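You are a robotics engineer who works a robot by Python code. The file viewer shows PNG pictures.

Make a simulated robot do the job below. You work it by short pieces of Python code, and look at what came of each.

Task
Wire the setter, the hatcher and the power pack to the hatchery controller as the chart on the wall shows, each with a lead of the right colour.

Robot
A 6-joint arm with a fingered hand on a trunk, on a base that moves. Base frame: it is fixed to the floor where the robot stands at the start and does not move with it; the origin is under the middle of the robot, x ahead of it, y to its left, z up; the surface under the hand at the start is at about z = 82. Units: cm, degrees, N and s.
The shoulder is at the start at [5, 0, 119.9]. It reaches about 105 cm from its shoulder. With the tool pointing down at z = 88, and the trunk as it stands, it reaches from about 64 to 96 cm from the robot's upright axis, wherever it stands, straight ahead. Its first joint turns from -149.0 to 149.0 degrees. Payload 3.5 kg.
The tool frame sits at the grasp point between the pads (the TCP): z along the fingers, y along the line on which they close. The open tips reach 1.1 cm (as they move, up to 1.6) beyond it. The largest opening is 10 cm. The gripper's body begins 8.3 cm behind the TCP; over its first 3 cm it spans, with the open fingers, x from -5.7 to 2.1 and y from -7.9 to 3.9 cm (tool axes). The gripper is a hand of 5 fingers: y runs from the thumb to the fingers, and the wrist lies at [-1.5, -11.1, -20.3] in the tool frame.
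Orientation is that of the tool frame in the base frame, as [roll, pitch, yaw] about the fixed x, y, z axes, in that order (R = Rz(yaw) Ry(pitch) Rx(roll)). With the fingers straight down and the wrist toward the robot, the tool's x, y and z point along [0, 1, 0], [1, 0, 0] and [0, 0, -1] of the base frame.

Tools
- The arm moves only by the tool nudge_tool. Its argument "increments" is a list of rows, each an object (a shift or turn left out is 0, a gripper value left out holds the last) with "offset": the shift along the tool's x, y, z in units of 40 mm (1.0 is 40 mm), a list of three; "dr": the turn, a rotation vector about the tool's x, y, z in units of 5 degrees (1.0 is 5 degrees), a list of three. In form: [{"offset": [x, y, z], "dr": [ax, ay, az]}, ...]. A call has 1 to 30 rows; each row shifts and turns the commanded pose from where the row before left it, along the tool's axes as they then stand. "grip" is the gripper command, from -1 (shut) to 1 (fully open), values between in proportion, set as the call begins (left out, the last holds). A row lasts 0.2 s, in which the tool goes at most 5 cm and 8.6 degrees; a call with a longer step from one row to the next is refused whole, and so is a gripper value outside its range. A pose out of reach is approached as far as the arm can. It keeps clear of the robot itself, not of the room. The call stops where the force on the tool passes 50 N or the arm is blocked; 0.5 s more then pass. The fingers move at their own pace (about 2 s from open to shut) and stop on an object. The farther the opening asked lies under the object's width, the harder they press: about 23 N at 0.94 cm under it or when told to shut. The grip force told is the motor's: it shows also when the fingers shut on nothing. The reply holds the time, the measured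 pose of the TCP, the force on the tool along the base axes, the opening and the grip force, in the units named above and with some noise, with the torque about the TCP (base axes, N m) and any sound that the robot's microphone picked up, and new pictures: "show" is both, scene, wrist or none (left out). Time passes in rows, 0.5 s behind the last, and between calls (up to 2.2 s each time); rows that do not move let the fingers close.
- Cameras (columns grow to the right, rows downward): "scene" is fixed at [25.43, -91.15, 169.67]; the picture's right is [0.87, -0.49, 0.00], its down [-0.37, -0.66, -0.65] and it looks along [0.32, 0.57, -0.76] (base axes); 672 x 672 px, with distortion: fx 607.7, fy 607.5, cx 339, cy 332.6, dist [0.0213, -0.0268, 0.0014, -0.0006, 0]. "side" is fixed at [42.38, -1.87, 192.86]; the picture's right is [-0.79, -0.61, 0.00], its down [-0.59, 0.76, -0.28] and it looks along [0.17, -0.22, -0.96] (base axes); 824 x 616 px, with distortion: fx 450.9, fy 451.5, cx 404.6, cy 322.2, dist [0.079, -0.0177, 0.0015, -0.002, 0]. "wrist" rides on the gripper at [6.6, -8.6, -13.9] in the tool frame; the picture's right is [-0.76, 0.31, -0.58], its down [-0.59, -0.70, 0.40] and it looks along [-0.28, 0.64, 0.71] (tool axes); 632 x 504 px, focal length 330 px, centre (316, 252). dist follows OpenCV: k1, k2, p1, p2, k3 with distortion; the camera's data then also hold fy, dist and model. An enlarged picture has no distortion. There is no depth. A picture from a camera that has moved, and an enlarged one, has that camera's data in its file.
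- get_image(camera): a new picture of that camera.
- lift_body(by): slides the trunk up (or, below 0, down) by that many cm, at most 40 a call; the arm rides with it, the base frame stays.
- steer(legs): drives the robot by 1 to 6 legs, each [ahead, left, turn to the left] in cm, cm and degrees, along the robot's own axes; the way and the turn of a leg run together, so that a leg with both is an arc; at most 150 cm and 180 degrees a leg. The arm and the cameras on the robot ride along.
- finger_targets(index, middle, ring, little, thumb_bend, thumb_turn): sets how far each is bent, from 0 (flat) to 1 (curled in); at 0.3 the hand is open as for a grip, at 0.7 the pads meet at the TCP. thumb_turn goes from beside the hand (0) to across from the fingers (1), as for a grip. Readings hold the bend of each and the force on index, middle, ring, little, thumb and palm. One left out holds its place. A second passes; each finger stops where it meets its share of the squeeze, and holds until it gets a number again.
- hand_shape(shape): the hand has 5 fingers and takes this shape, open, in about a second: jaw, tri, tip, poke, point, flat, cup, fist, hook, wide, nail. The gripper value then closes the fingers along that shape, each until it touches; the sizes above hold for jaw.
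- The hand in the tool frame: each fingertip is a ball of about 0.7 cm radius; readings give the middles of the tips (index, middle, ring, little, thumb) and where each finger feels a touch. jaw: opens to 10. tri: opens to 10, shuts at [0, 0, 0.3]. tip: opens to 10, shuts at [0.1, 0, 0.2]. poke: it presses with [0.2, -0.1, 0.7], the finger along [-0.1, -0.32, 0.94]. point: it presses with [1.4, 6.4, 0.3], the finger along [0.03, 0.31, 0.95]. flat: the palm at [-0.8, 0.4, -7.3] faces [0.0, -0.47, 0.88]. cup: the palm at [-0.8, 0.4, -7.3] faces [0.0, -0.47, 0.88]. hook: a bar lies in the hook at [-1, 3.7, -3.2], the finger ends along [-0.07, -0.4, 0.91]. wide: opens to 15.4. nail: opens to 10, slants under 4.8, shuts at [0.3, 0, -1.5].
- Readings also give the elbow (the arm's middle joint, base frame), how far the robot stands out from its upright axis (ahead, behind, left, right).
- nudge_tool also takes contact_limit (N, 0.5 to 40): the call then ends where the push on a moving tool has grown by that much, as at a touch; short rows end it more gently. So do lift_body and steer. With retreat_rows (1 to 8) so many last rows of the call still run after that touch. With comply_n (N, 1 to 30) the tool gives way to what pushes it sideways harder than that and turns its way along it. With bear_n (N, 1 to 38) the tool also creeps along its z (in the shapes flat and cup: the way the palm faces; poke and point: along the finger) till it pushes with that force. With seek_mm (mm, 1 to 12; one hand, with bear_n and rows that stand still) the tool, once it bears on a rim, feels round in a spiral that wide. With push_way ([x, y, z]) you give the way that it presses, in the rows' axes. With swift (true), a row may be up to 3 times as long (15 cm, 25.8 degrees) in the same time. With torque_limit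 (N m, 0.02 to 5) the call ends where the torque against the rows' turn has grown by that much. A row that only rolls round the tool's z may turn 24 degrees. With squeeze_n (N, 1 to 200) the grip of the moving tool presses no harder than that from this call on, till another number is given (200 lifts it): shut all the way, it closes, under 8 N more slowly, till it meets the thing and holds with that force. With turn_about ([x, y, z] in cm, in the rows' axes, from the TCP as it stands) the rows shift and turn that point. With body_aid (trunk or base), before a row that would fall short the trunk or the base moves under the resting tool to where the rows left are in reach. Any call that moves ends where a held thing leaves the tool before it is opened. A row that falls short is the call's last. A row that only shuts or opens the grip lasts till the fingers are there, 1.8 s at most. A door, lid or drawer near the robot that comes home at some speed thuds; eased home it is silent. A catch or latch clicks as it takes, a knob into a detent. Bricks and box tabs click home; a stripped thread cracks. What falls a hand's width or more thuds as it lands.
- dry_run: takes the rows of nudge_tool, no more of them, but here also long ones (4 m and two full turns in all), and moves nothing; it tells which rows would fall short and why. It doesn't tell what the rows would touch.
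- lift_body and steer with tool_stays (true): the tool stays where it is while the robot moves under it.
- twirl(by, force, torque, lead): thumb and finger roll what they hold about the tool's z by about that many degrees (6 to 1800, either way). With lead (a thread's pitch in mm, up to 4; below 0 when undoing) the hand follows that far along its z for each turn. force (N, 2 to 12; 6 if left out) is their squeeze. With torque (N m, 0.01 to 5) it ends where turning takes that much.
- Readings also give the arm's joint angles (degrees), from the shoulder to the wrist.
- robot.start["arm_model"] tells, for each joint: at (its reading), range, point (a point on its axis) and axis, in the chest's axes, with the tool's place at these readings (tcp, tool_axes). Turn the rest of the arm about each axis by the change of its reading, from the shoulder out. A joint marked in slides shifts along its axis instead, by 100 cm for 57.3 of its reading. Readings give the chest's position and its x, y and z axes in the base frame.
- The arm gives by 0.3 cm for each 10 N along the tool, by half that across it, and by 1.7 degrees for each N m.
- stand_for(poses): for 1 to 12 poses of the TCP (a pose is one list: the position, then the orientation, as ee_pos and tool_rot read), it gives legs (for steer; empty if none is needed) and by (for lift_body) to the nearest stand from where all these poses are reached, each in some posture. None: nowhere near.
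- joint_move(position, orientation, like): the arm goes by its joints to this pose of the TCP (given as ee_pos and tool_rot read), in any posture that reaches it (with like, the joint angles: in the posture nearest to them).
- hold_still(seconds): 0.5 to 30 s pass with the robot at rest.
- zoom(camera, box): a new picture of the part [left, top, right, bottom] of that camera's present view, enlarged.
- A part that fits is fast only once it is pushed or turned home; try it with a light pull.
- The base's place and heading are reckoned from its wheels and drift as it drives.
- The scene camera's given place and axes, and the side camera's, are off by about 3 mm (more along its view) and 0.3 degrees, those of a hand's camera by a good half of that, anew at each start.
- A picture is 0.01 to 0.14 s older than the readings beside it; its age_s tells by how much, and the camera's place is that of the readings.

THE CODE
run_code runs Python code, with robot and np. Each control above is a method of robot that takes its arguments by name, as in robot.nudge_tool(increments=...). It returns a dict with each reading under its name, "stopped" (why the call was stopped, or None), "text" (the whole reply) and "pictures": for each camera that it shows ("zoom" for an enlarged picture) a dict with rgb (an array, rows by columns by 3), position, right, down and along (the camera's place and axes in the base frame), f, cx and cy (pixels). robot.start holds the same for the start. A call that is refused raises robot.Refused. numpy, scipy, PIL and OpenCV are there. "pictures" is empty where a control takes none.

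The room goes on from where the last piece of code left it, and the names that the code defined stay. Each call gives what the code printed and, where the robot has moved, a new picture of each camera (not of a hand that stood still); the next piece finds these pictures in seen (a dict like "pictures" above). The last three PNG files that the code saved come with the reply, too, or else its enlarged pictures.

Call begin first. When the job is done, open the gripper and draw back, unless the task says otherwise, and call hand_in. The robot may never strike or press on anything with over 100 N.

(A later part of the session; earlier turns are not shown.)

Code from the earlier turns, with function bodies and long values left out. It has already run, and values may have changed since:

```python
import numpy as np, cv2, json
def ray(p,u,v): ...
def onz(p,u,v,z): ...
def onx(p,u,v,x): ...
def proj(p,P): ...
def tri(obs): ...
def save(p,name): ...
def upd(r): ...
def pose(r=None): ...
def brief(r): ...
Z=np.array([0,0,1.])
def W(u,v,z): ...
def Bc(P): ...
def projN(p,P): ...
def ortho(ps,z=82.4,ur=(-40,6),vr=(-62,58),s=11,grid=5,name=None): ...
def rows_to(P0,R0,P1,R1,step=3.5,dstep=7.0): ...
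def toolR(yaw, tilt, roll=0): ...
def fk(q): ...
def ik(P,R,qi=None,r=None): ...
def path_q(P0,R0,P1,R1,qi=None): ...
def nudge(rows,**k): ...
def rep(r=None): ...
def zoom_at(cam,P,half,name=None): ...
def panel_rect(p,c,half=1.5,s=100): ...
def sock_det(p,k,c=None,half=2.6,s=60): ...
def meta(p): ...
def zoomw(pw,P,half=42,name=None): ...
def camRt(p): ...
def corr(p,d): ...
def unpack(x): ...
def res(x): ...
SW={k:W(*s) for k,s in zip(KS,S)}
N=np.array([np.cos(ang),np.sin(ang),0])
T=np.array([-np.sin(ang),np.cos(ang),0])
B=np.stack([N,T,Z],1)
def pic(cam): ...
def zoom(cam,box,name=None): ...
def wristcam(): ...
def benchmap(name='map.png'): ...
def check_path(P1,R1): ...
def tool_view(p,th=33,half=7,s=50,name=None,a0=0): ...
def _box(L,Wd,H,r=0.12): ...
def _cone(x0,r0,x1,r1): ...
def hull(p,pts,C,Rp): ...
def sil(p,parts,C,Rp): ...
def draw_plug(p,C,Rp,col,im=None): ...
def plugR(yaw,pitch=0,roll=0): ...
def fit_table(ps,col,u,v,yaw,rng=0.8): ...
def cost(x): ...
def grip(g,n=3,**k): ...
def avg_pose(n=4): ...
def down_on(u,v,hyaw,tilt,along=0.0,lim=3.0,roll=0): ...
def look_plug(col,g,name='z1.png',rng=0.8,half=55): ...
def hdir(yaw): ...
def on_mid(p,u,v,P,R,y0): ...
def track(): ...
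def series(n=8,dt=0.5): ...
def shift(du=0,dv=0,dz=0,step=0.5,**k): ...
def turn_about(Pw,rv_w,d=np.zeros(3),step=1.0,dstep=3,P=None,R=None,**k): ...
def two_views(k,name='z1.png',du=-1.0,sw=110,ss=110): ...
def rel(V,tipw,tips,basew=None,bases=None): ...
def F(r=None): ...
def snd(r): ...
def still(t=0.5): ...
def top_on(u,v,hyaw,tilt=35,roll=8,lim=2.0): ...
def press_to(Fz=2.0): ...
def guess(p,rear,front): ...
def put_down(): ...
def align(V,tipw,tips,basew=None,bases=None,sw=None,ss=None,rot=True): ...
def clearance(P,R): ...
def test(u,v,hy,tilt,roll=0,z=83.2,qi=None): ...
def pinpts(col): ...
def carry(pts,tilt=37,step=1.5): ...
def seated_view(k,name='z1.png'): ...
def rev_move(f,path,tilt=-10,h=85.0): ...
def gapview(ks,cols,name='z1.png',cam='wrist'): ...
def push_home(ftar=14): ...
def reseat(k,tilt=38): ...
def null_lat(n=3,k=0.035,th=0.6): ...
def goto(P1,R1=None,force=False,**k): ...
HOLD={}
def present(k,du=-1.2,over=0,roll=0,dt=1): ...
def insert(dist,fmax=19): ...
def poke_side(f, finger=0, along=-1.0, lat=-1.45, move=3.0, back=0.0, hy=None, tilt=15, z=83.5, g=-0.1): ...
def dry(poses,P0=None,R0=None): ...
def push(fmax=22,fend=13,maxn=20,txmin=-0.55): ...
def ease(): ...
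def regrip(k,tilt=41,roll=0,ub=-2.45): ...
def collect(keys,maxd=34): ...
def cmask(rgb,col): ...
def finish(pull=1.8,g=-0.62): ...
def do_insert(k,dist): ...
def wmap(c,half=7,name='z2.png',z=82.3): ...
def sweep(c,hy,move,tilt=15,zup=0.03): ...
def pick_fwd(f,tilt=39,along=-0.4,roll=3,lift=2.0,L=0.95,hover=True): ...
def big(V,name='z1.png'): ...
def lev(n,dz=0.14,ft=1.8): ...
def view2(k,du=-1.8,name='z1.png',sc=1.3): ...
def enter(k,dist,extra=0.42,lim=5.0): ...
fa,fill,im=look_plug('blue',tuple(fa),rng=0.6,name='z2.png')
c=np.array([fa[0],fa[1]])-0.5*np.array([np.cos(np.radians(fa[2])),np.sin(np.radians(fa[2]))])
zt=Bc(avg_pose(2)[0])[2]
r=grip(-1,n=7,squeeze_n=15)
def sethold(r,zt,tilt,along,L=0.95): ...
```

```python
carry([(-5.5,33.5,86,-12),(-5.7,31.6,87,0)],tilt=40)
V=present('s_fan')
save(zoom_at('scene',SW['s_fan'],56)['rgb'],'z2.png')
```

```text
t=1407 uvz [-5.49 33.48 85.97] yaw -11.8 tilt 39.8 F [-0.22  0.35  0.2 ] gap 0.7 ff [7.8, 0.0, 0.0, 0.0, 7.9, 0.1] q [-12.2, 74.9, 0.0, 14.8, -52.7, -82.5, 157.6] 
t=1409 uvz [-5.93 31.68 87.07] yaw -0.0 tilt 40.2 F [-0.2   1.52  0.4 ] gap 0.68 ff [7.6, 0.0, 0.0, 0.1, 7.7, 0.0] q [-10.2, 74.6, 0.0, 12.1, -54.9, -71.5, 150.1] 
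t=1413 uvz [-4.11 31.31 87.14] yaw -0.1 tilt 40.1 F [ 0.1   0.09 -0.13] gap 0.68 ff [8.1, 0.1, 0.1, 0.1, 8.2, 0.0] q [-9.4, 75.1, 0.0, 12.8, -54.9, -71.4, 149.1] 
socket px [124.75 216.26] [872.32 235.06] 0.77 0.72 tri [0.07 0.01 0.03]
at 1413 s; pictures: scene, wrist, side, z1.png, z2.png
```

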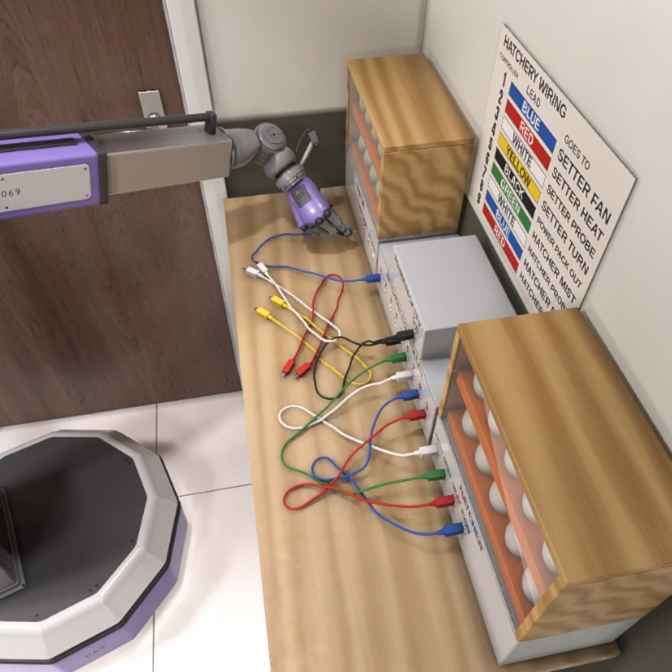

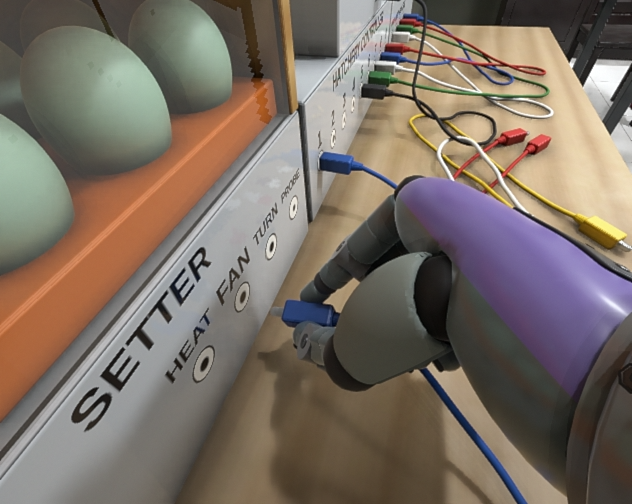

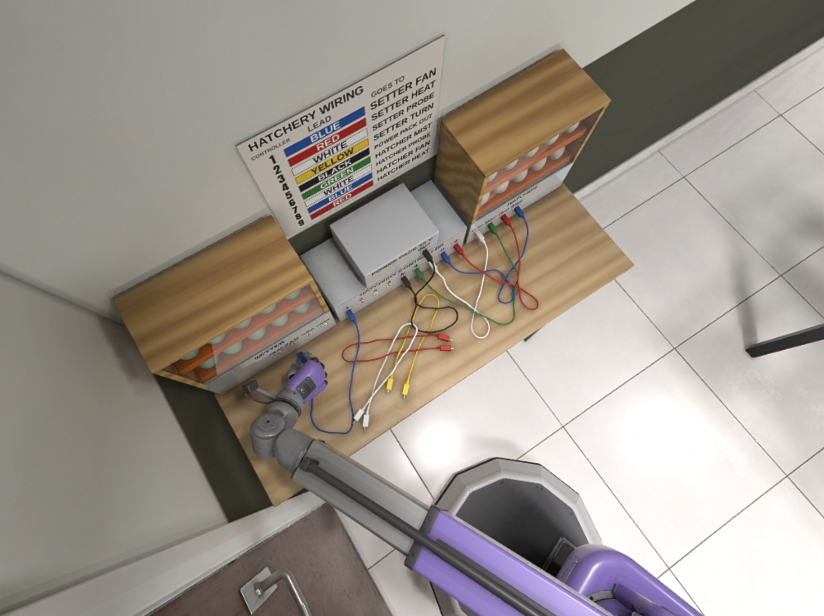

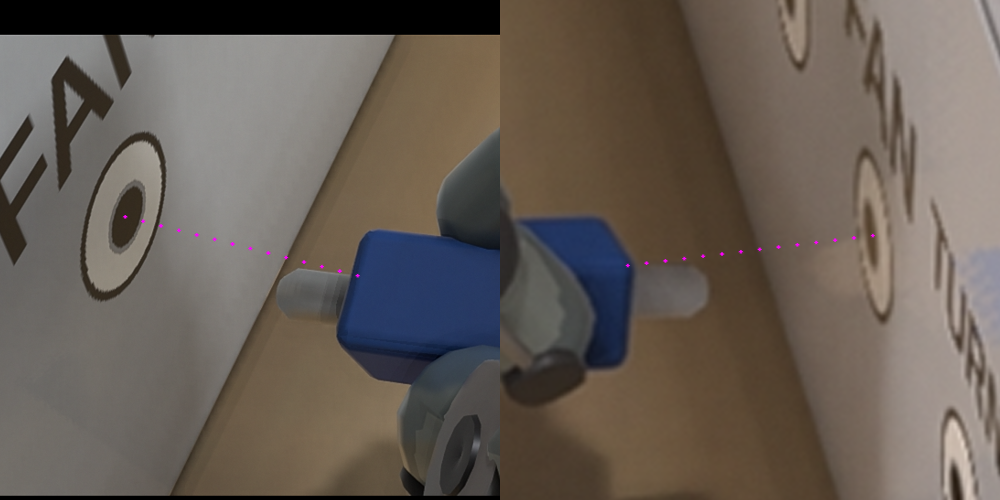

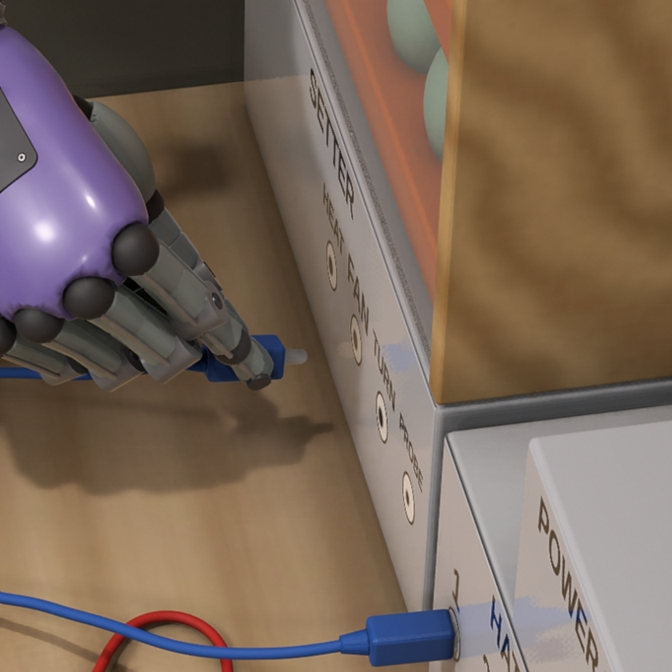

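```python
dist=align(V,(277,293),(709,291),(360,297),(622,291));still(1.5);rep()
V=two_views('s_fan',du=-1.3)
```

```text
tip-socket [-1.7   0.1  -0.58] e [0.07, 0.07] len 0.97 yaw 4.8 pitch -12.4 e [0.07, 0.07]
t=1415 uvz [-4.22 31.58 87.38] yaw -3.6 tilt 49.8 F [ 0.03  0.05 -0.27] gap 0.67 ff [8.1, 0.1, 0.0, 0.0, 8.2, 0.1] q [-10.8, 73.0, 0.0, 12.6, -62.1, -70.8, 162.1] 
socket px [133.18 238.67] [872.34 235.07] 0.83 0.7 tri [0.04 0.01 0.01]
at 1415 s; pictures: scene, wrist, side, z1.png
```

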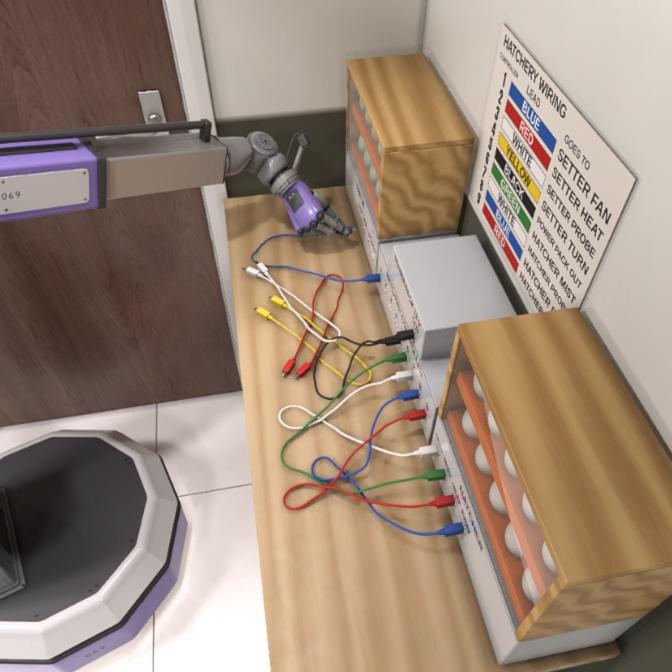

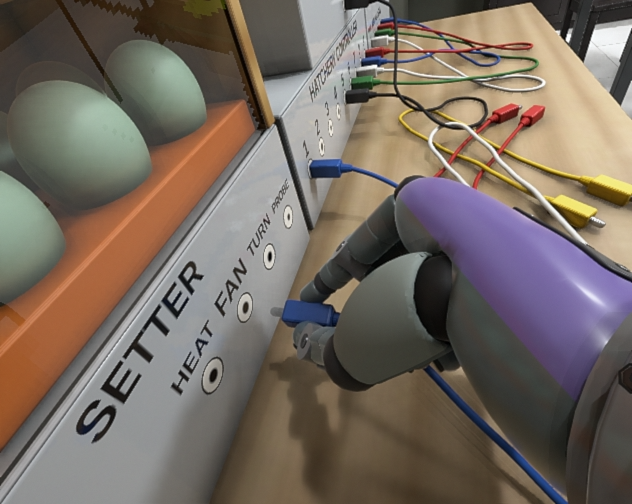

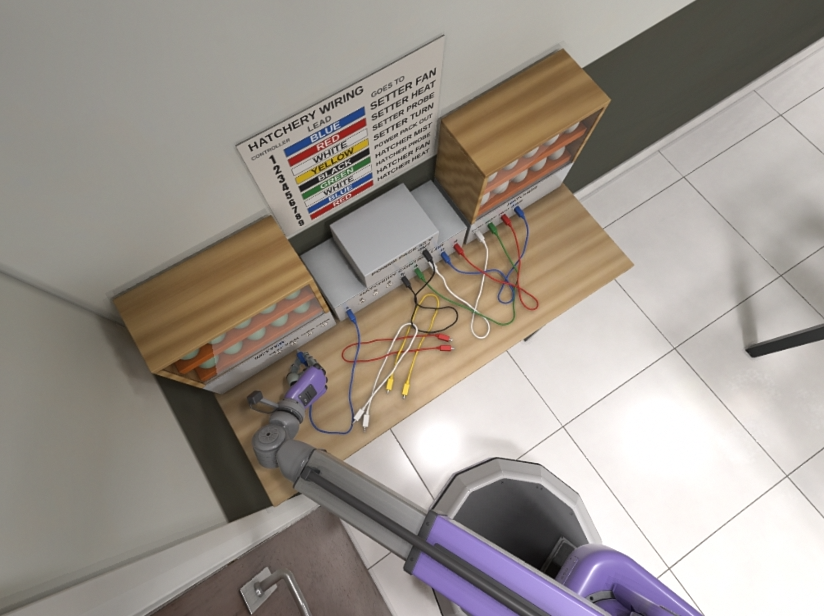

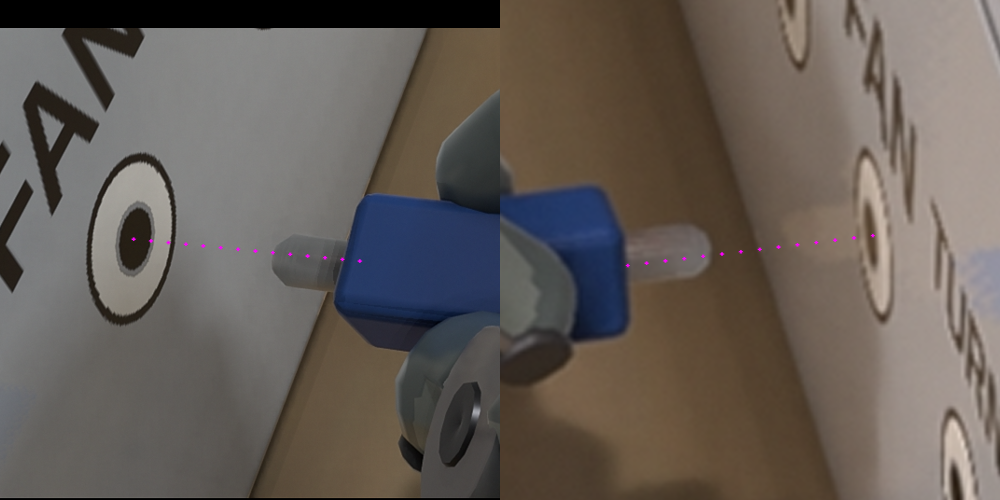

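```python
dist=align(V,(272,260),(712,249),(357,265),(622,258),rot=False);still();rep()
e=enter('s_fan',dist);V=view2('s_fan',du=-1.3,sc=1.0)
```

```text
tip-socket [-1.68  0.09 -0.  ] e [0.04, 0.04] len 0.96 yaw 1.0 pitch -2.2 e [0.04, 0.04]
t=1416 uvz [-4.29 31.51 87.33] yaw -3.7 tilt 49.9 F [ 0.47  0.07 -0.03] gap 0.67 ff [8.1, 0.0, 0.0, 0.0, 8.3, 0.0] q [-10.7, 73.0, 0.0, 12.6, -62.1, -70.8, 162.0] 
entry: in by 0.31 [-4.25 -3.68 -0.33] None [0.74, 1.41, 0.36] [-0.39, -0.36, 0.15]
socket px [132.15 241.97] [873.01 235.54] 0.59 0.44 tri [ 0.03  0.02 -0.02]
at 1424 s; pictures: scene, wrist, side, z1.png
```

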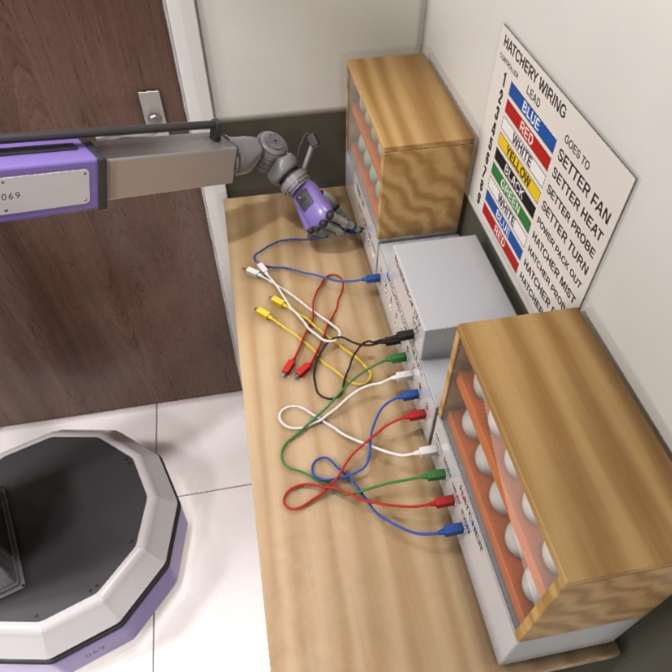

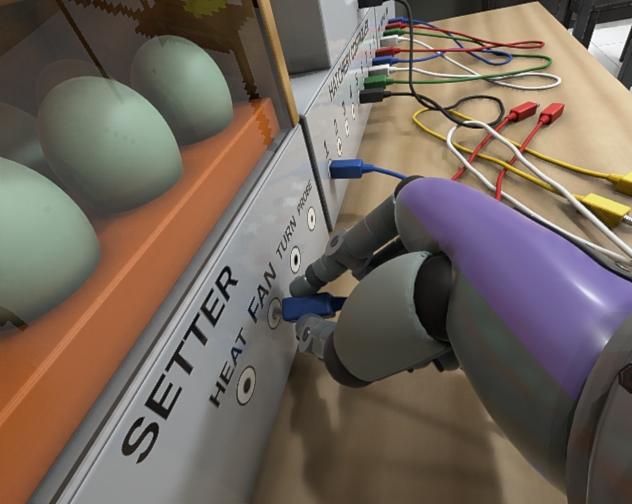

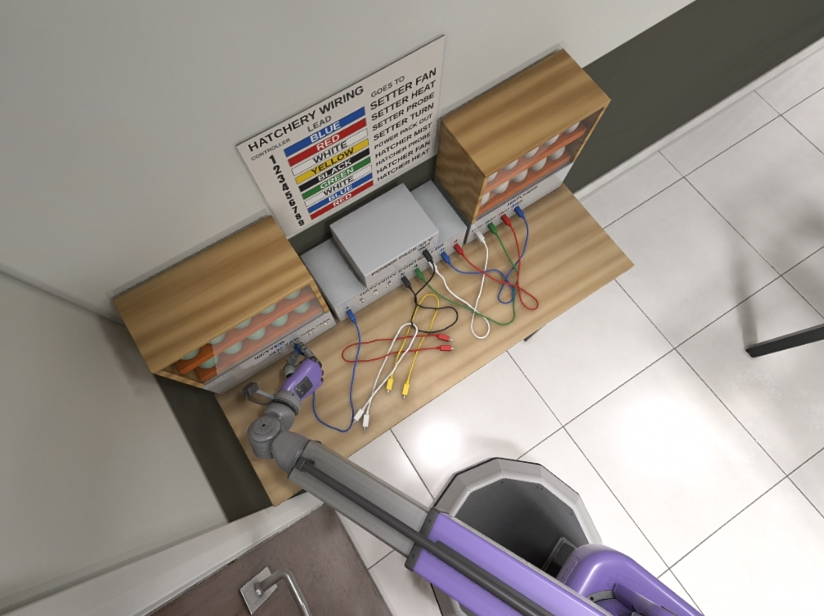

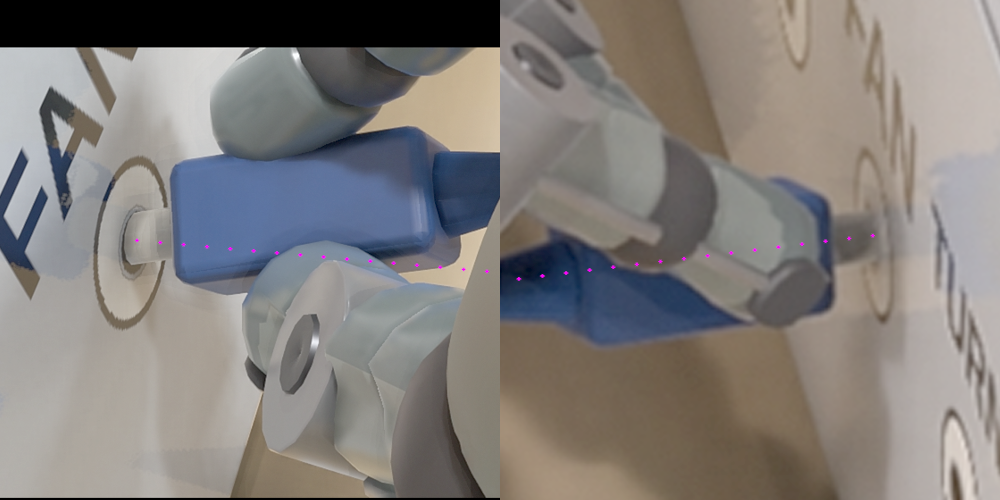

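```python
r=grip(-1,n=2,squeeze_n=5);rep()
r=grip(-0.55,n=6);rep();print(r['fingertips'][0],r['fingertips'][4],snd(r))
V=view2('s_fan',du=-1.3,sc=1.0)
```

```text
t=1424 uvz [-2.28 31.55 87.38] yaw -4.0 tilt 50.2 F [-2.76 -1.13  0.3 ] gap 0.61 ff [8.0, 0.1, 0.0, 0.1, 8.2, 0.0] q [-10.0, 73.3, 0.0, 13.6, -62.5, -70.4, 161.9] 
t=1426 uvz [-2.21 31.34 87.29] yaw -4.0 tilt 50.2 F [-0.26  0.11  0.18] gap 2.29 ff [0.1, 0.0, 0.0, 0.1, 0.1, 0.0] q [-10.0, 73.3, 0.0, 13.7, -62.5, -70.4, 161.9] 
[0.05, 1.79, 0.32] [-0.04, -2.03, 0.31] []
socket px [126.01 238.62] [873.13 235.22] 0.51 0.45 tri [0.06 0.01 0.01]
at 1427 s; pictures: scene, wrist, side, z1.png
```

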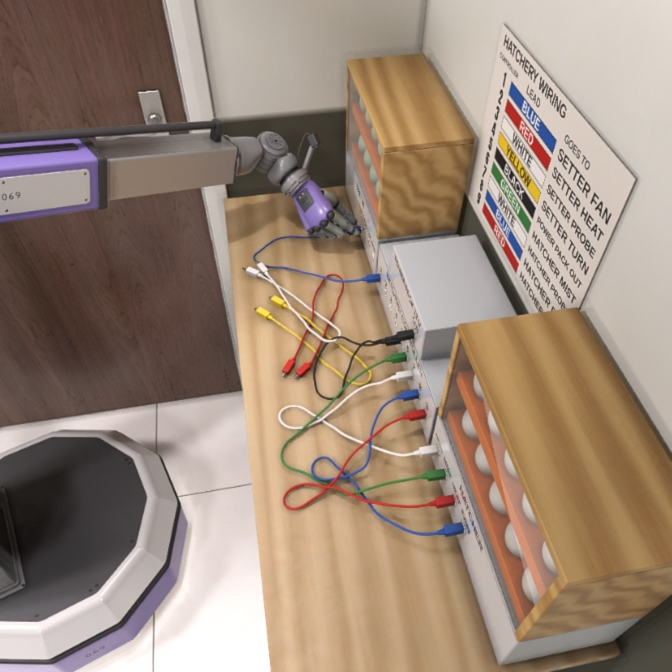

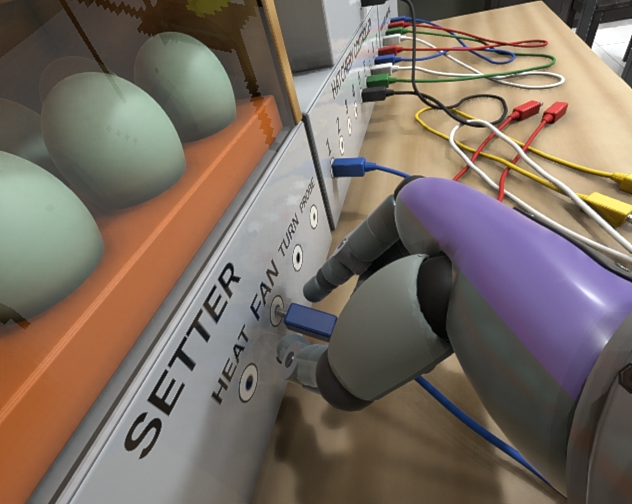

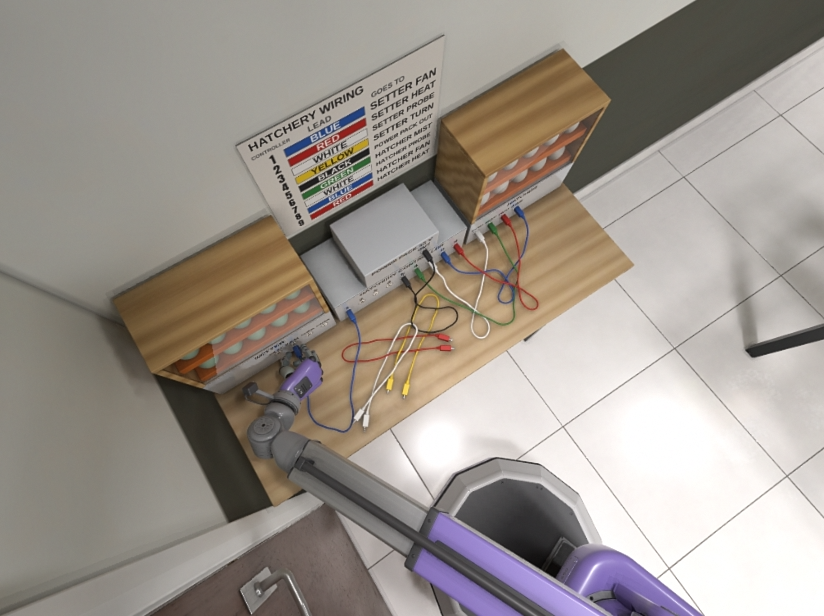

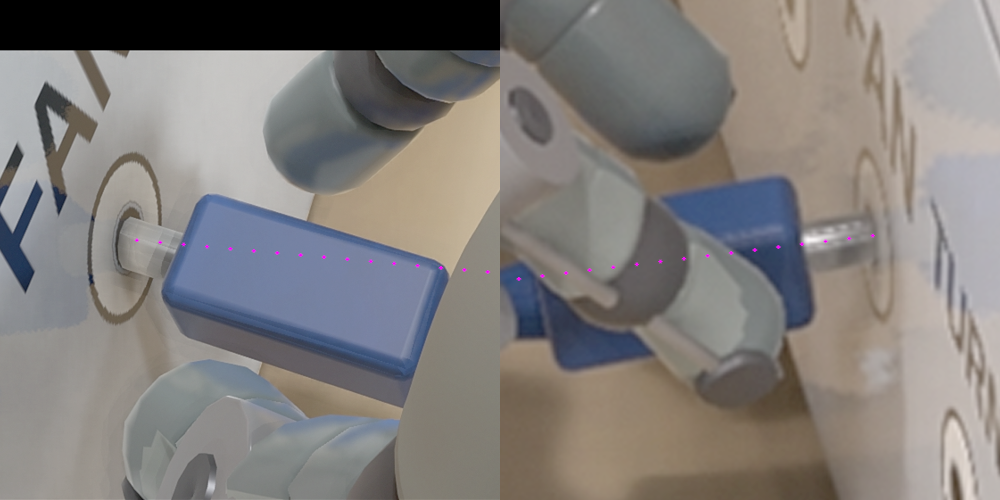

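```python
for q in V: q['sock']=proj(q,SW['s_fan'])
d,t,yp=rel(V,(186,260),(803,247),(428,333),(548,305))
ax=np.array([np.cos(np.radians(yp[1]))*np.cos(np.radians(yp[0])),np.cos(np.radians(yp[1]))*np.sin(np.radians(yp[0])),np.sin(np.radians(yp[1]))])
C=t-B@ax*1.35
ims=[draw_plug(q,C,plugR(yp[0],yp[1]),'blue') for q in V];save(np.hstack(ims),'z1.png');print(Bc(C))
P,R=pose();print(Bc(P+R@np.array([0.05,0,0.3])))
```

```text
tip-socket [-0.65  0.12 -0.12] e [0.06, 0.06] len 2.69 yaw -5.2 pitch 12.1 e [0.09, 0.09]
[-1.97 31.33 86.23]
[-1.95 31.32 87.14]
at 1427 s; pictures: z1.png
```

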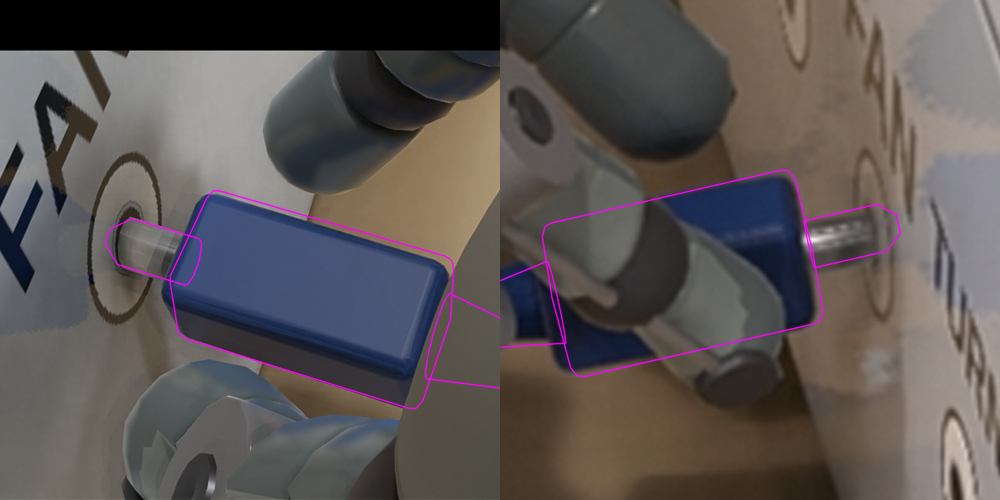

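```python
shift(du=-0.6,dv=0.06,dz=-1.0,step=0.25);still();rep()
P,R=avg_pose(2);print(Bc(P+R@np.array([0.05,0,0.3])))
r=grip(-1,n=7,squeeze_n=200);rep();print(r['fingertips'][0],r['fingertips'][4],r['touch'])
V=view2('s_fan',du=-1.3,sc=1.0)
```

```text
t=1428 uvz [-2.76 31.55 86.48] yaw -4.0 tilt 50.2 F [-0.03 -0.07  0.31] gap 2.29 ff [0.0, 0.0, 0.1, 0.0, 0.1, 0.1] q [-10.3, 72.5, 0.0, 13.6, -62.8, -70.3, 162.8] 
[-2.5  31.54 86.33]
t=1433 uvz [-2.79 31.55 86.47] yaw -4.0 tilt 50.2 F [-0.41 -0.13 -0.03] gap 1.32 ff [20.1, 0.0, 0.0, 0.1, 19.9, 0.1] q [-10.3, 72.5, 0.0, 13.6, -62.7, -70.3, 162.8] 
[0.11, 1.69, 0.34] [0.03, -0.5, 0.17] [[0.1, 1.45, 0.24], None, None, None, [0.08, -0.04, 0.19]]
socket px [135.58 245.01] [872.95 235.14] 0.56 0.45 tri [ 0.02  0.03 -0.03]
at 1433 s; pictures: scene, wrist, side, z1.png
```

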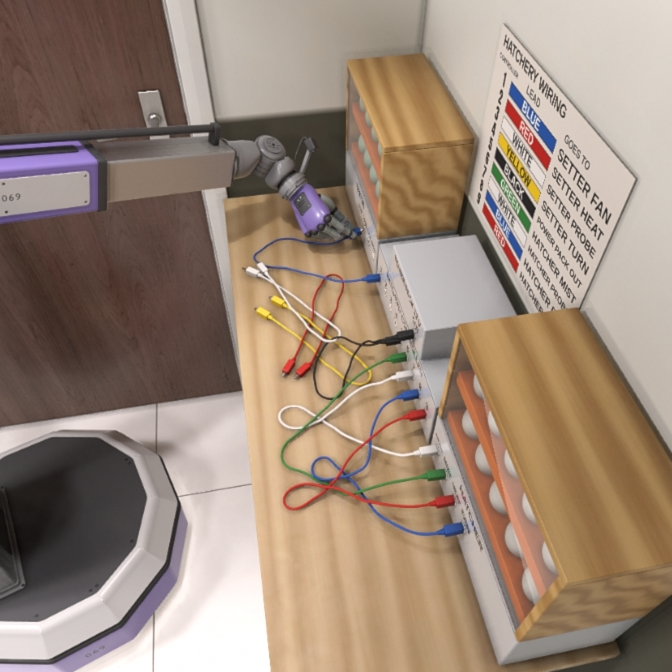

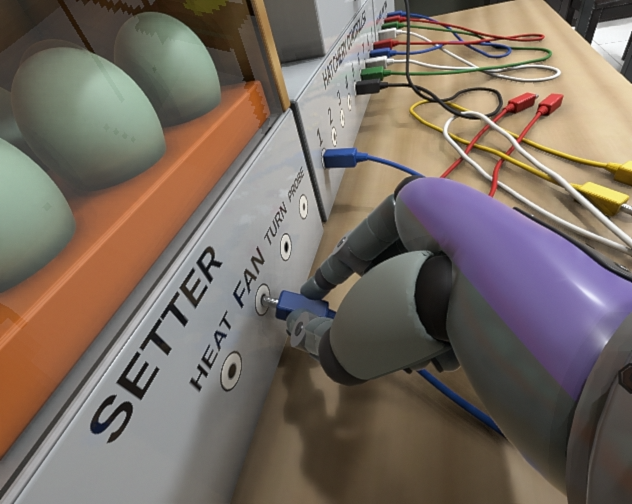

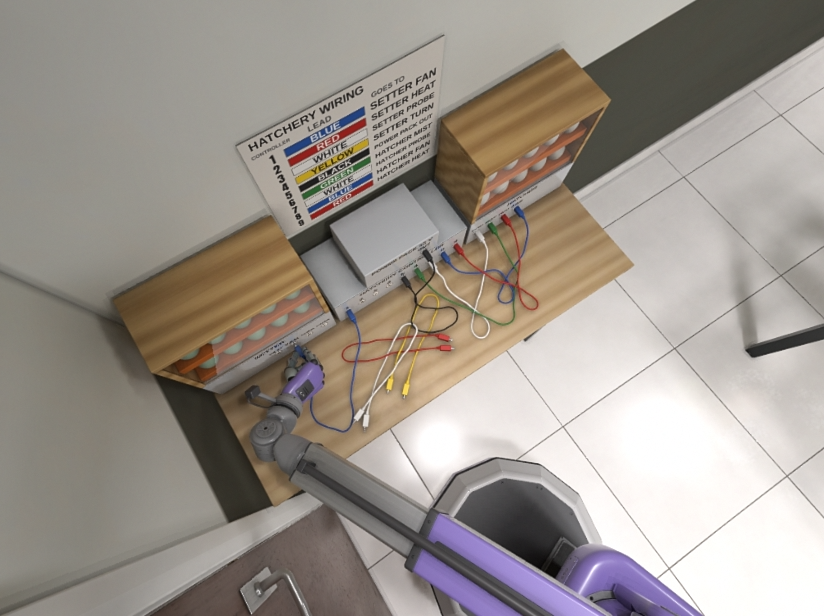

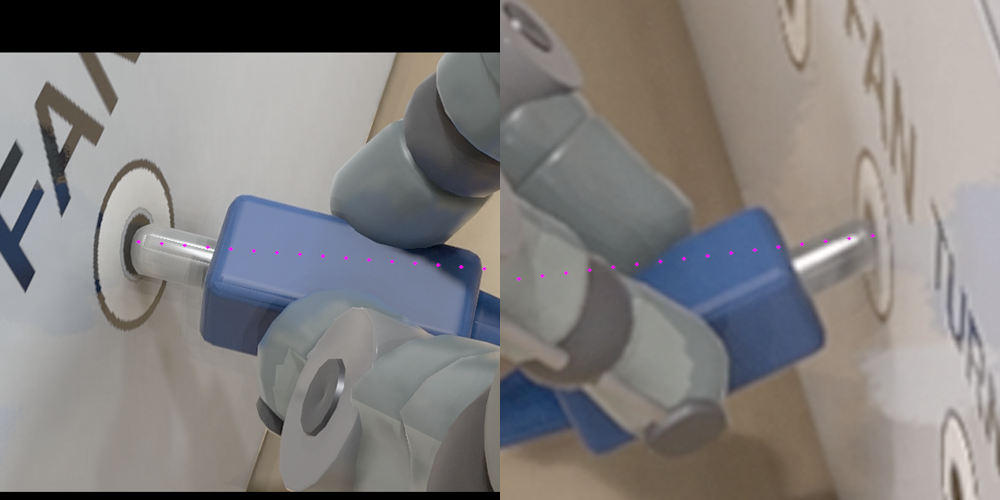

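```python
for q in V: q['sock']=proj(q,SW['s_fan'])
d,t,yp=rel(V,(218,262),(797,274),(478,306),(568,392))
ax=np.array([np.cos(np.radians(yp[1]))*np.cos(np.radians(yp[0])),np.cos(np.radians(yp[1]))*np.sin(np.radians(yp[0])),np.sin(np.radians(yp[1]))])
C=t-B@ax*1.35;tip=t+B@ax*0.95;print((tip-SW['s_fan'])@B)
ims=[draw_plug(q,C,plugR(yp[0],yp[1]),'blue') for q in V];save(np.hstack(ims),'z2.png')
dd=(tip-SW['s_fan'])@B
turn_about(tip,-Z*yp[0]*0.8+T*yp[1]*0.9,B@np.array([-0.35,-dd[1],-dd[2]]),step=0.3);still();rep()
V=view2('s_fan',du=-1.3,sc=1.0)
```

```text
tip-socket [-0.8  -0.06 -0.35] e [0.0, 0.0] len 2.74 yaw 7.9 pitch 19.8 e [0.07, 0.07]
[ 0.08  0.06 -0.03]
t=1435 uvz [-2.96 31.94 87.21] yaw -9.9 tilt 32.4 F [ 0.4  -0.43 -0.42] gap 1.33 ff [19.9, 0.1, 0.1, 0.0, 20.1, 0.0] q [-9.3, 77.3, 0.0, 16.0, -49.4, -84.2, 147.0] 
socket px [136.81 213.41] [872.49 235.13] 0.68 0.61 tri [-0.05 -0.14  0.11]
at 1435 s; pictures: scene, wrist, side, z2.png, z1.png
```

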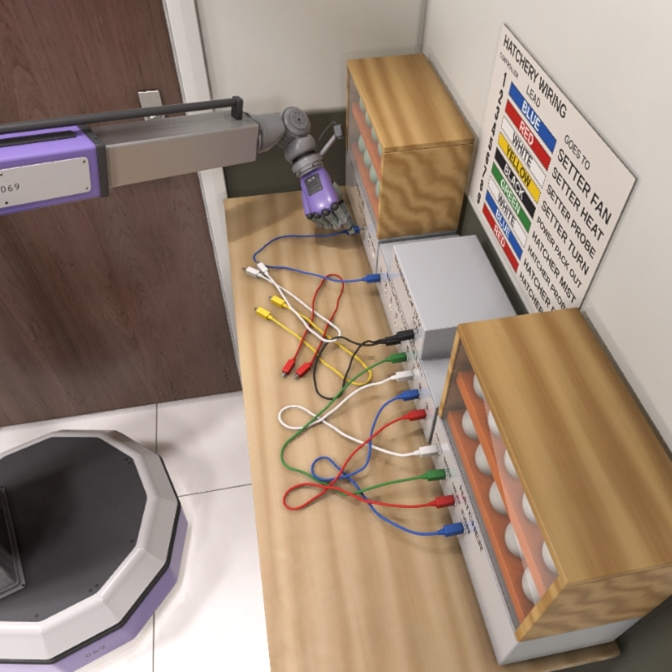

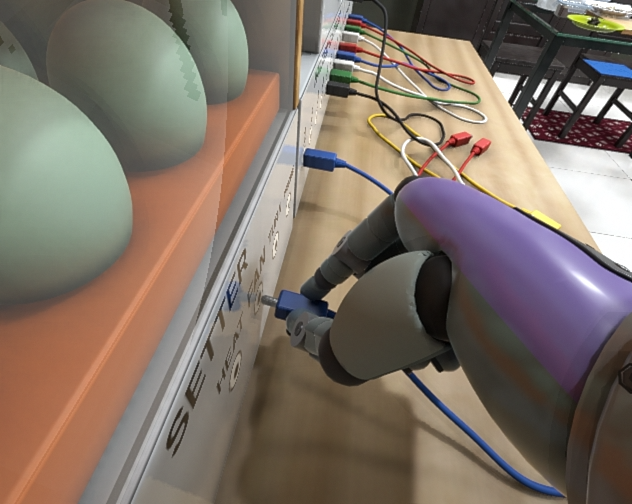

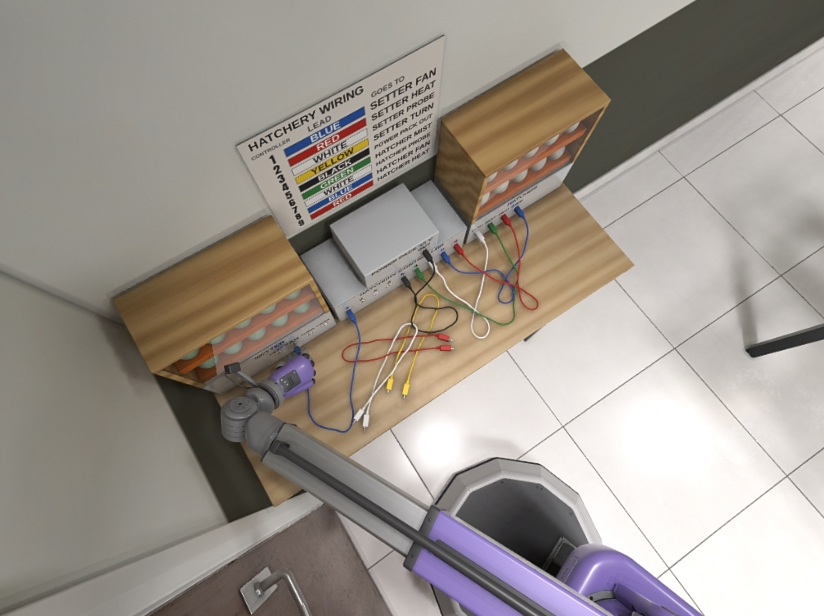

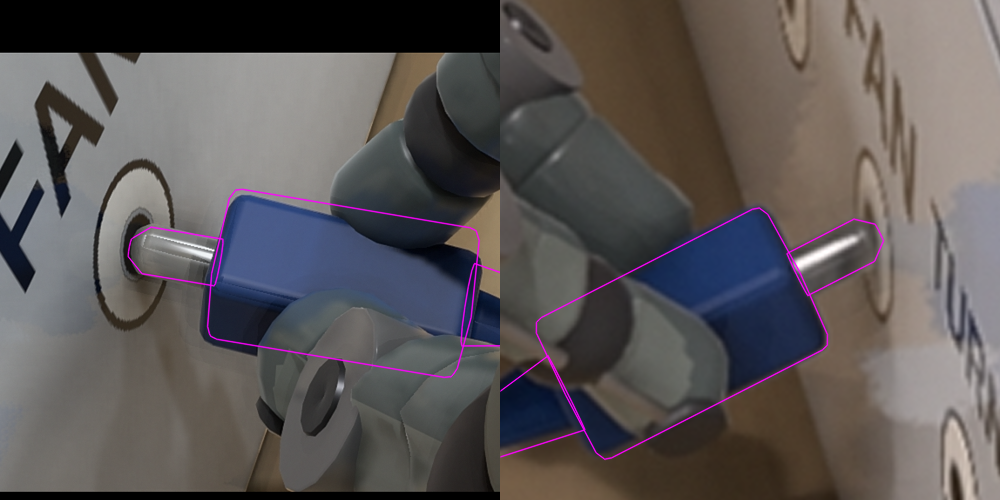

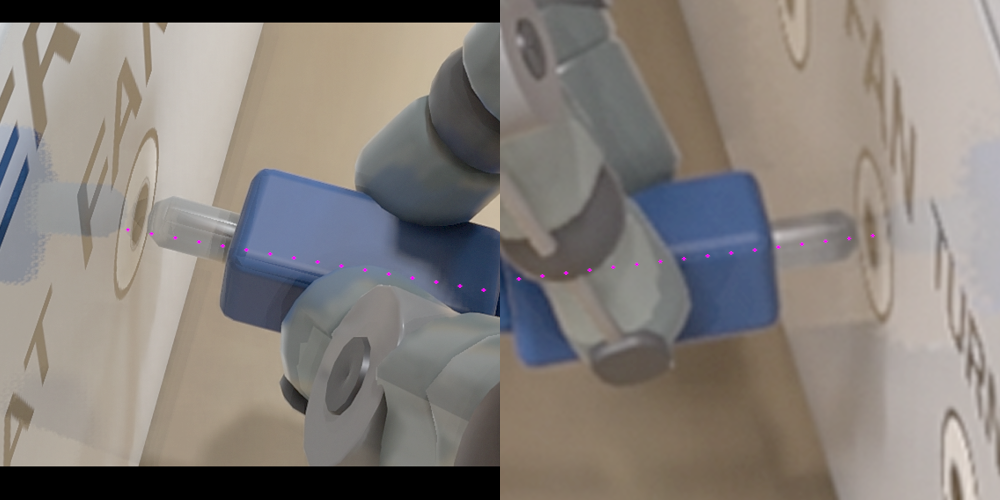

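```python
V[0]['sock']=np.array([137,213.4]);V[1]['sock']=np.array([372.5,235.1])
d,t,yp=rel(V,(151,220),(858,234))
turn_about(t,Z*5-T*1.0,B@np.array([0,-d[1],-d[2]]),step=0.3);still();rep()
P,R=pose();print(clearance(P+N*1.5,R))
V=two_views('s_fan',du=-1.3)
```

```text
tip-socket [-0.15  0.05 -0.  ] e [0.03, 0.03]
t=1436 uvz [-2.99 31.51 87.01] yaw -5.1 tilt 33.2 F [-0.07  0.15 -0.38] gap 1.33 ff [20.4, 0.1, 0.1, 0.0, 20.3, 0.0] q [-8.9, 76.9, 0.0, 15.0, -50.4, -79.5, 144.7] 
('cam', 0.7)
socket px [126.81 221.37] [872.77 235.46] 0.69 0.57 tri [ 0.02  0.01 -0.01]
at 1436 s; pictures: scene, wrist, side, z1.png
```

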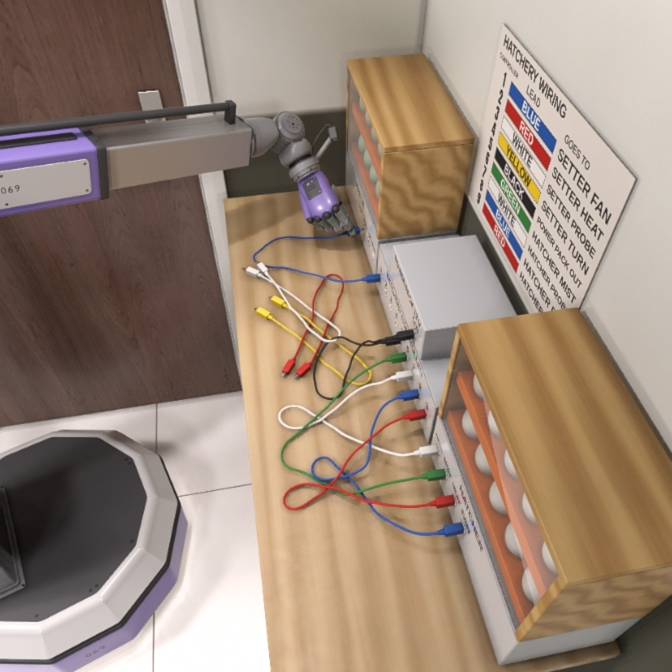

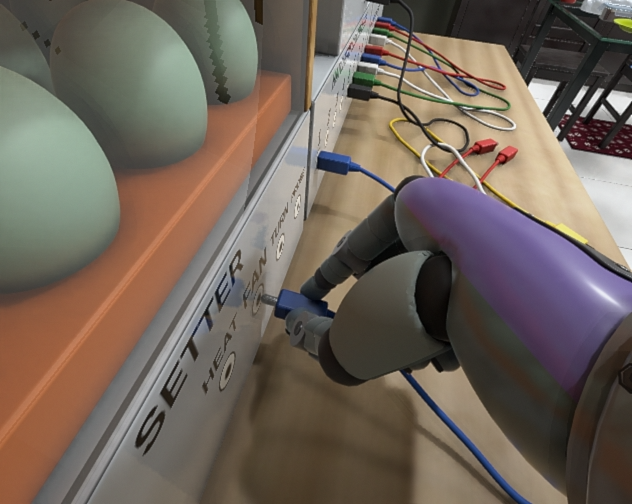

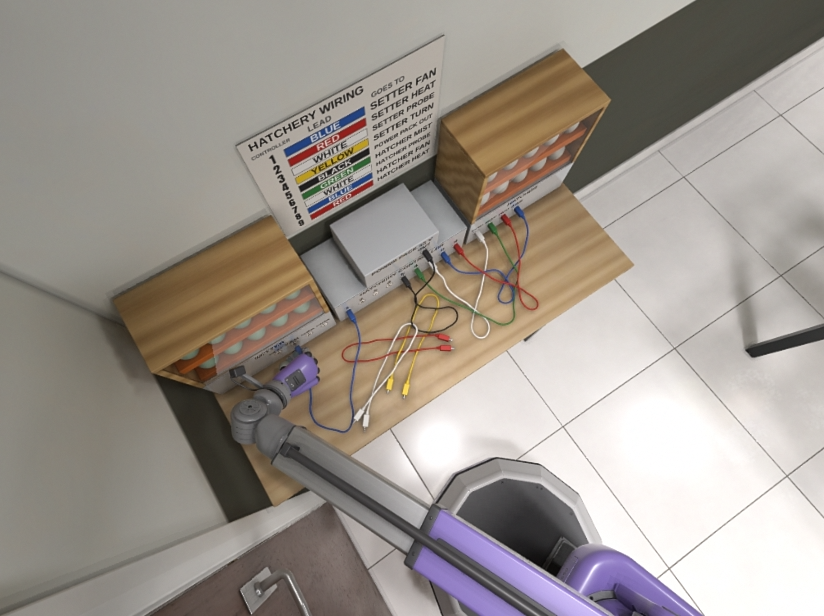

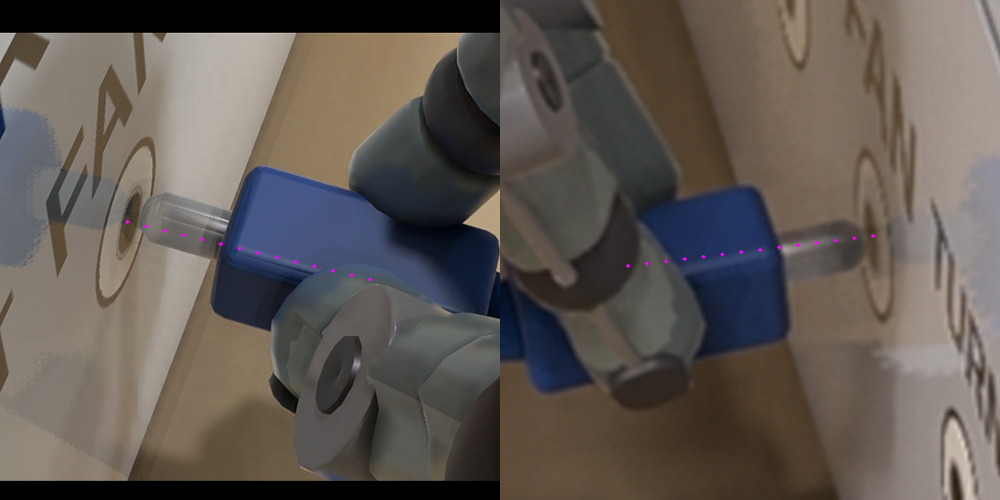

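```python
dist=align(V,(140,214),(866,243),rot=False);still()
e=enter('s_fan',dist,lim=5.5)
assert e>0.1
null_lat(2);ok=push(fmax=17,txmin=-0.5);print(ok);rep();V=view2('s_fan',du=-1.3,sc=1.0)
```

```text
tip-socket [-0.1  -0.12  0.01] e [0.01, 0.01]
entry: in by 0.32 [-2.28  1.71  0.61] None [-0.01, 1.61, 0.33] [0.26, -0.61, 0.24]
-2.66/-3.9/0.11 | -2.45/-4.8/0.03 | -2.26/-8.4/0.06 | -2.19/-10.2/-0.01 | -2.03/-9.5/-0.01 | -1.68/-8.8/-0.01 ['heard: snap'] | -1.69/-11.9/-0.01 | -1.67/-14.4/-0.01 [-14.38  -0.18   1.86]
True
t=1452 uvz [-1.67 31.61 87.41] yaw -5.4 tilt 33.0 F [-14.38  -0.18   1.86] gap 1.39 ff [20.2, 0.0, 0.0, 0.0, 20.0, 0.0] q [-8.5, 77.3, 0.0, 15.8, -50.3, -79.8, 144.1] 
socket px [118.83 276.79] [874.07 235.37] 0.16 0.25 tri [ 0.06  0.43 -0.38]
at 1452 s; pictures: scene, wrist, side, z1.png
```

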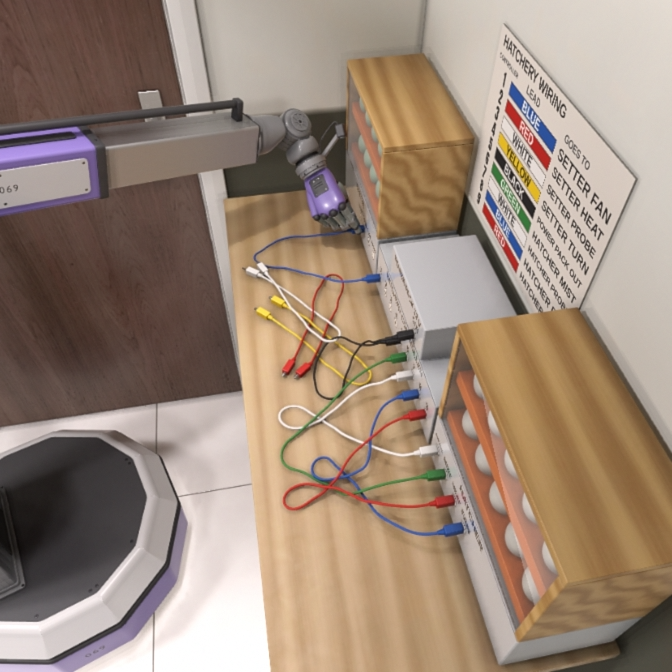

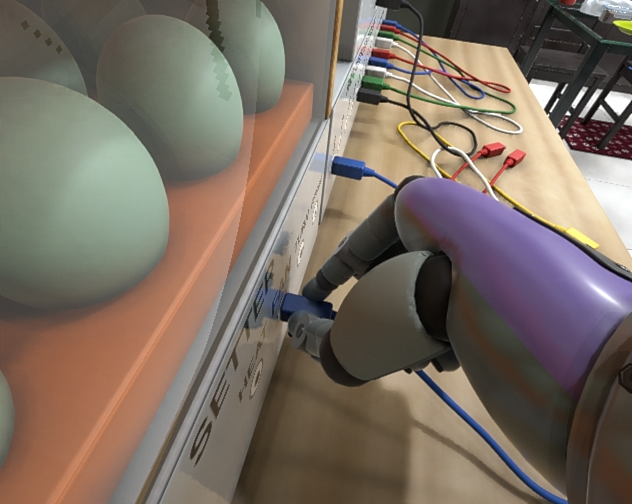

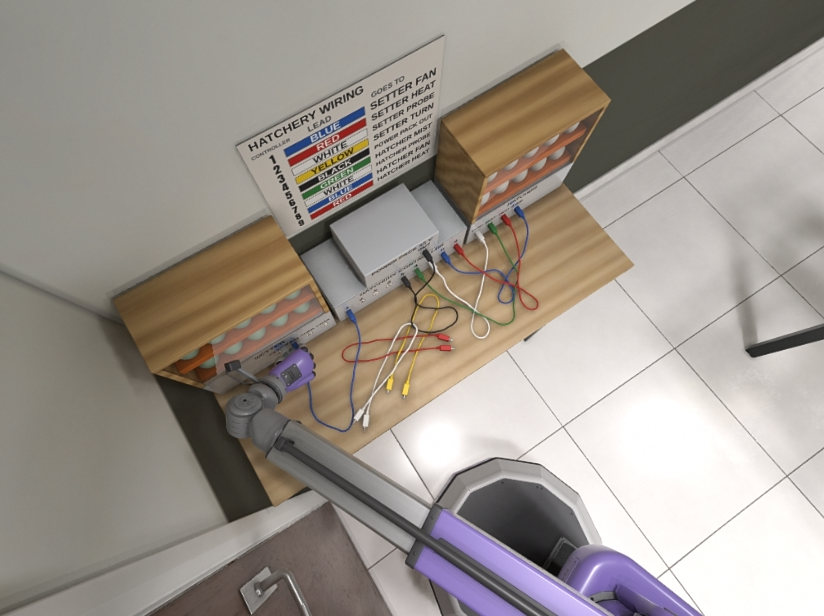

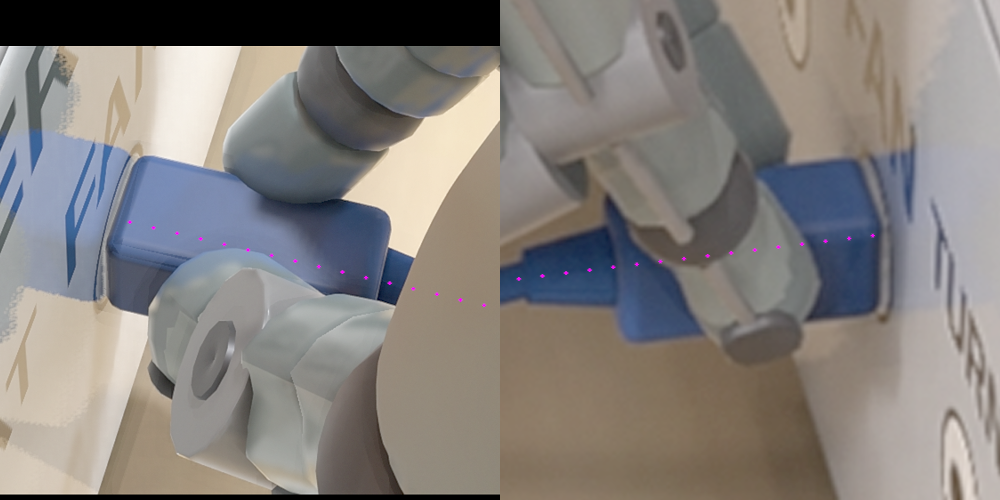

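```python
finish(pull=1.5)
way=[(W(-8,28,96),toolR(0,33)),(W(-9,5,103),toolR(5,25)),(W(-12,-25,102),toolR(25,22))]
print(dry(way))
for P,R in way: goto(P,R)
still()
ps=[pic('side')]+[zoom('side',b) for b in ([250,300,450,450],[330,250,530,400])]
m=ortho(ps,z=82.6,ur=(-31,3),vr=(-15,48),s=22,grid=5,name='map.png')
```

```text
pull [(-1.75, -8.7), (-1.86, -2.9), (-2.14, 2.9)]
rest F [ 0.17 -0.33  0.76]
[] [0.9, 0.1, 0.0, 0.0, 0.0, 0.0] 2.1
[0.0, 0.1, 0.0, 0.0, 0.0, 0.0] []
t=1470 uvz [-4.63 31.71 91.89] yaw -5.1 tilt 33.3 F [ 0.07 -0.01  0.11] gap 2.05 ff [0.1, 0.0, 0.1, 0.0, 0.0, 0.1] q [-9.7, 80.3, 0.0, 13.7, -49.9, -82.3, 142.5] 
ok
at 1476 s; pictures: scene, wrist, side, map.png
```

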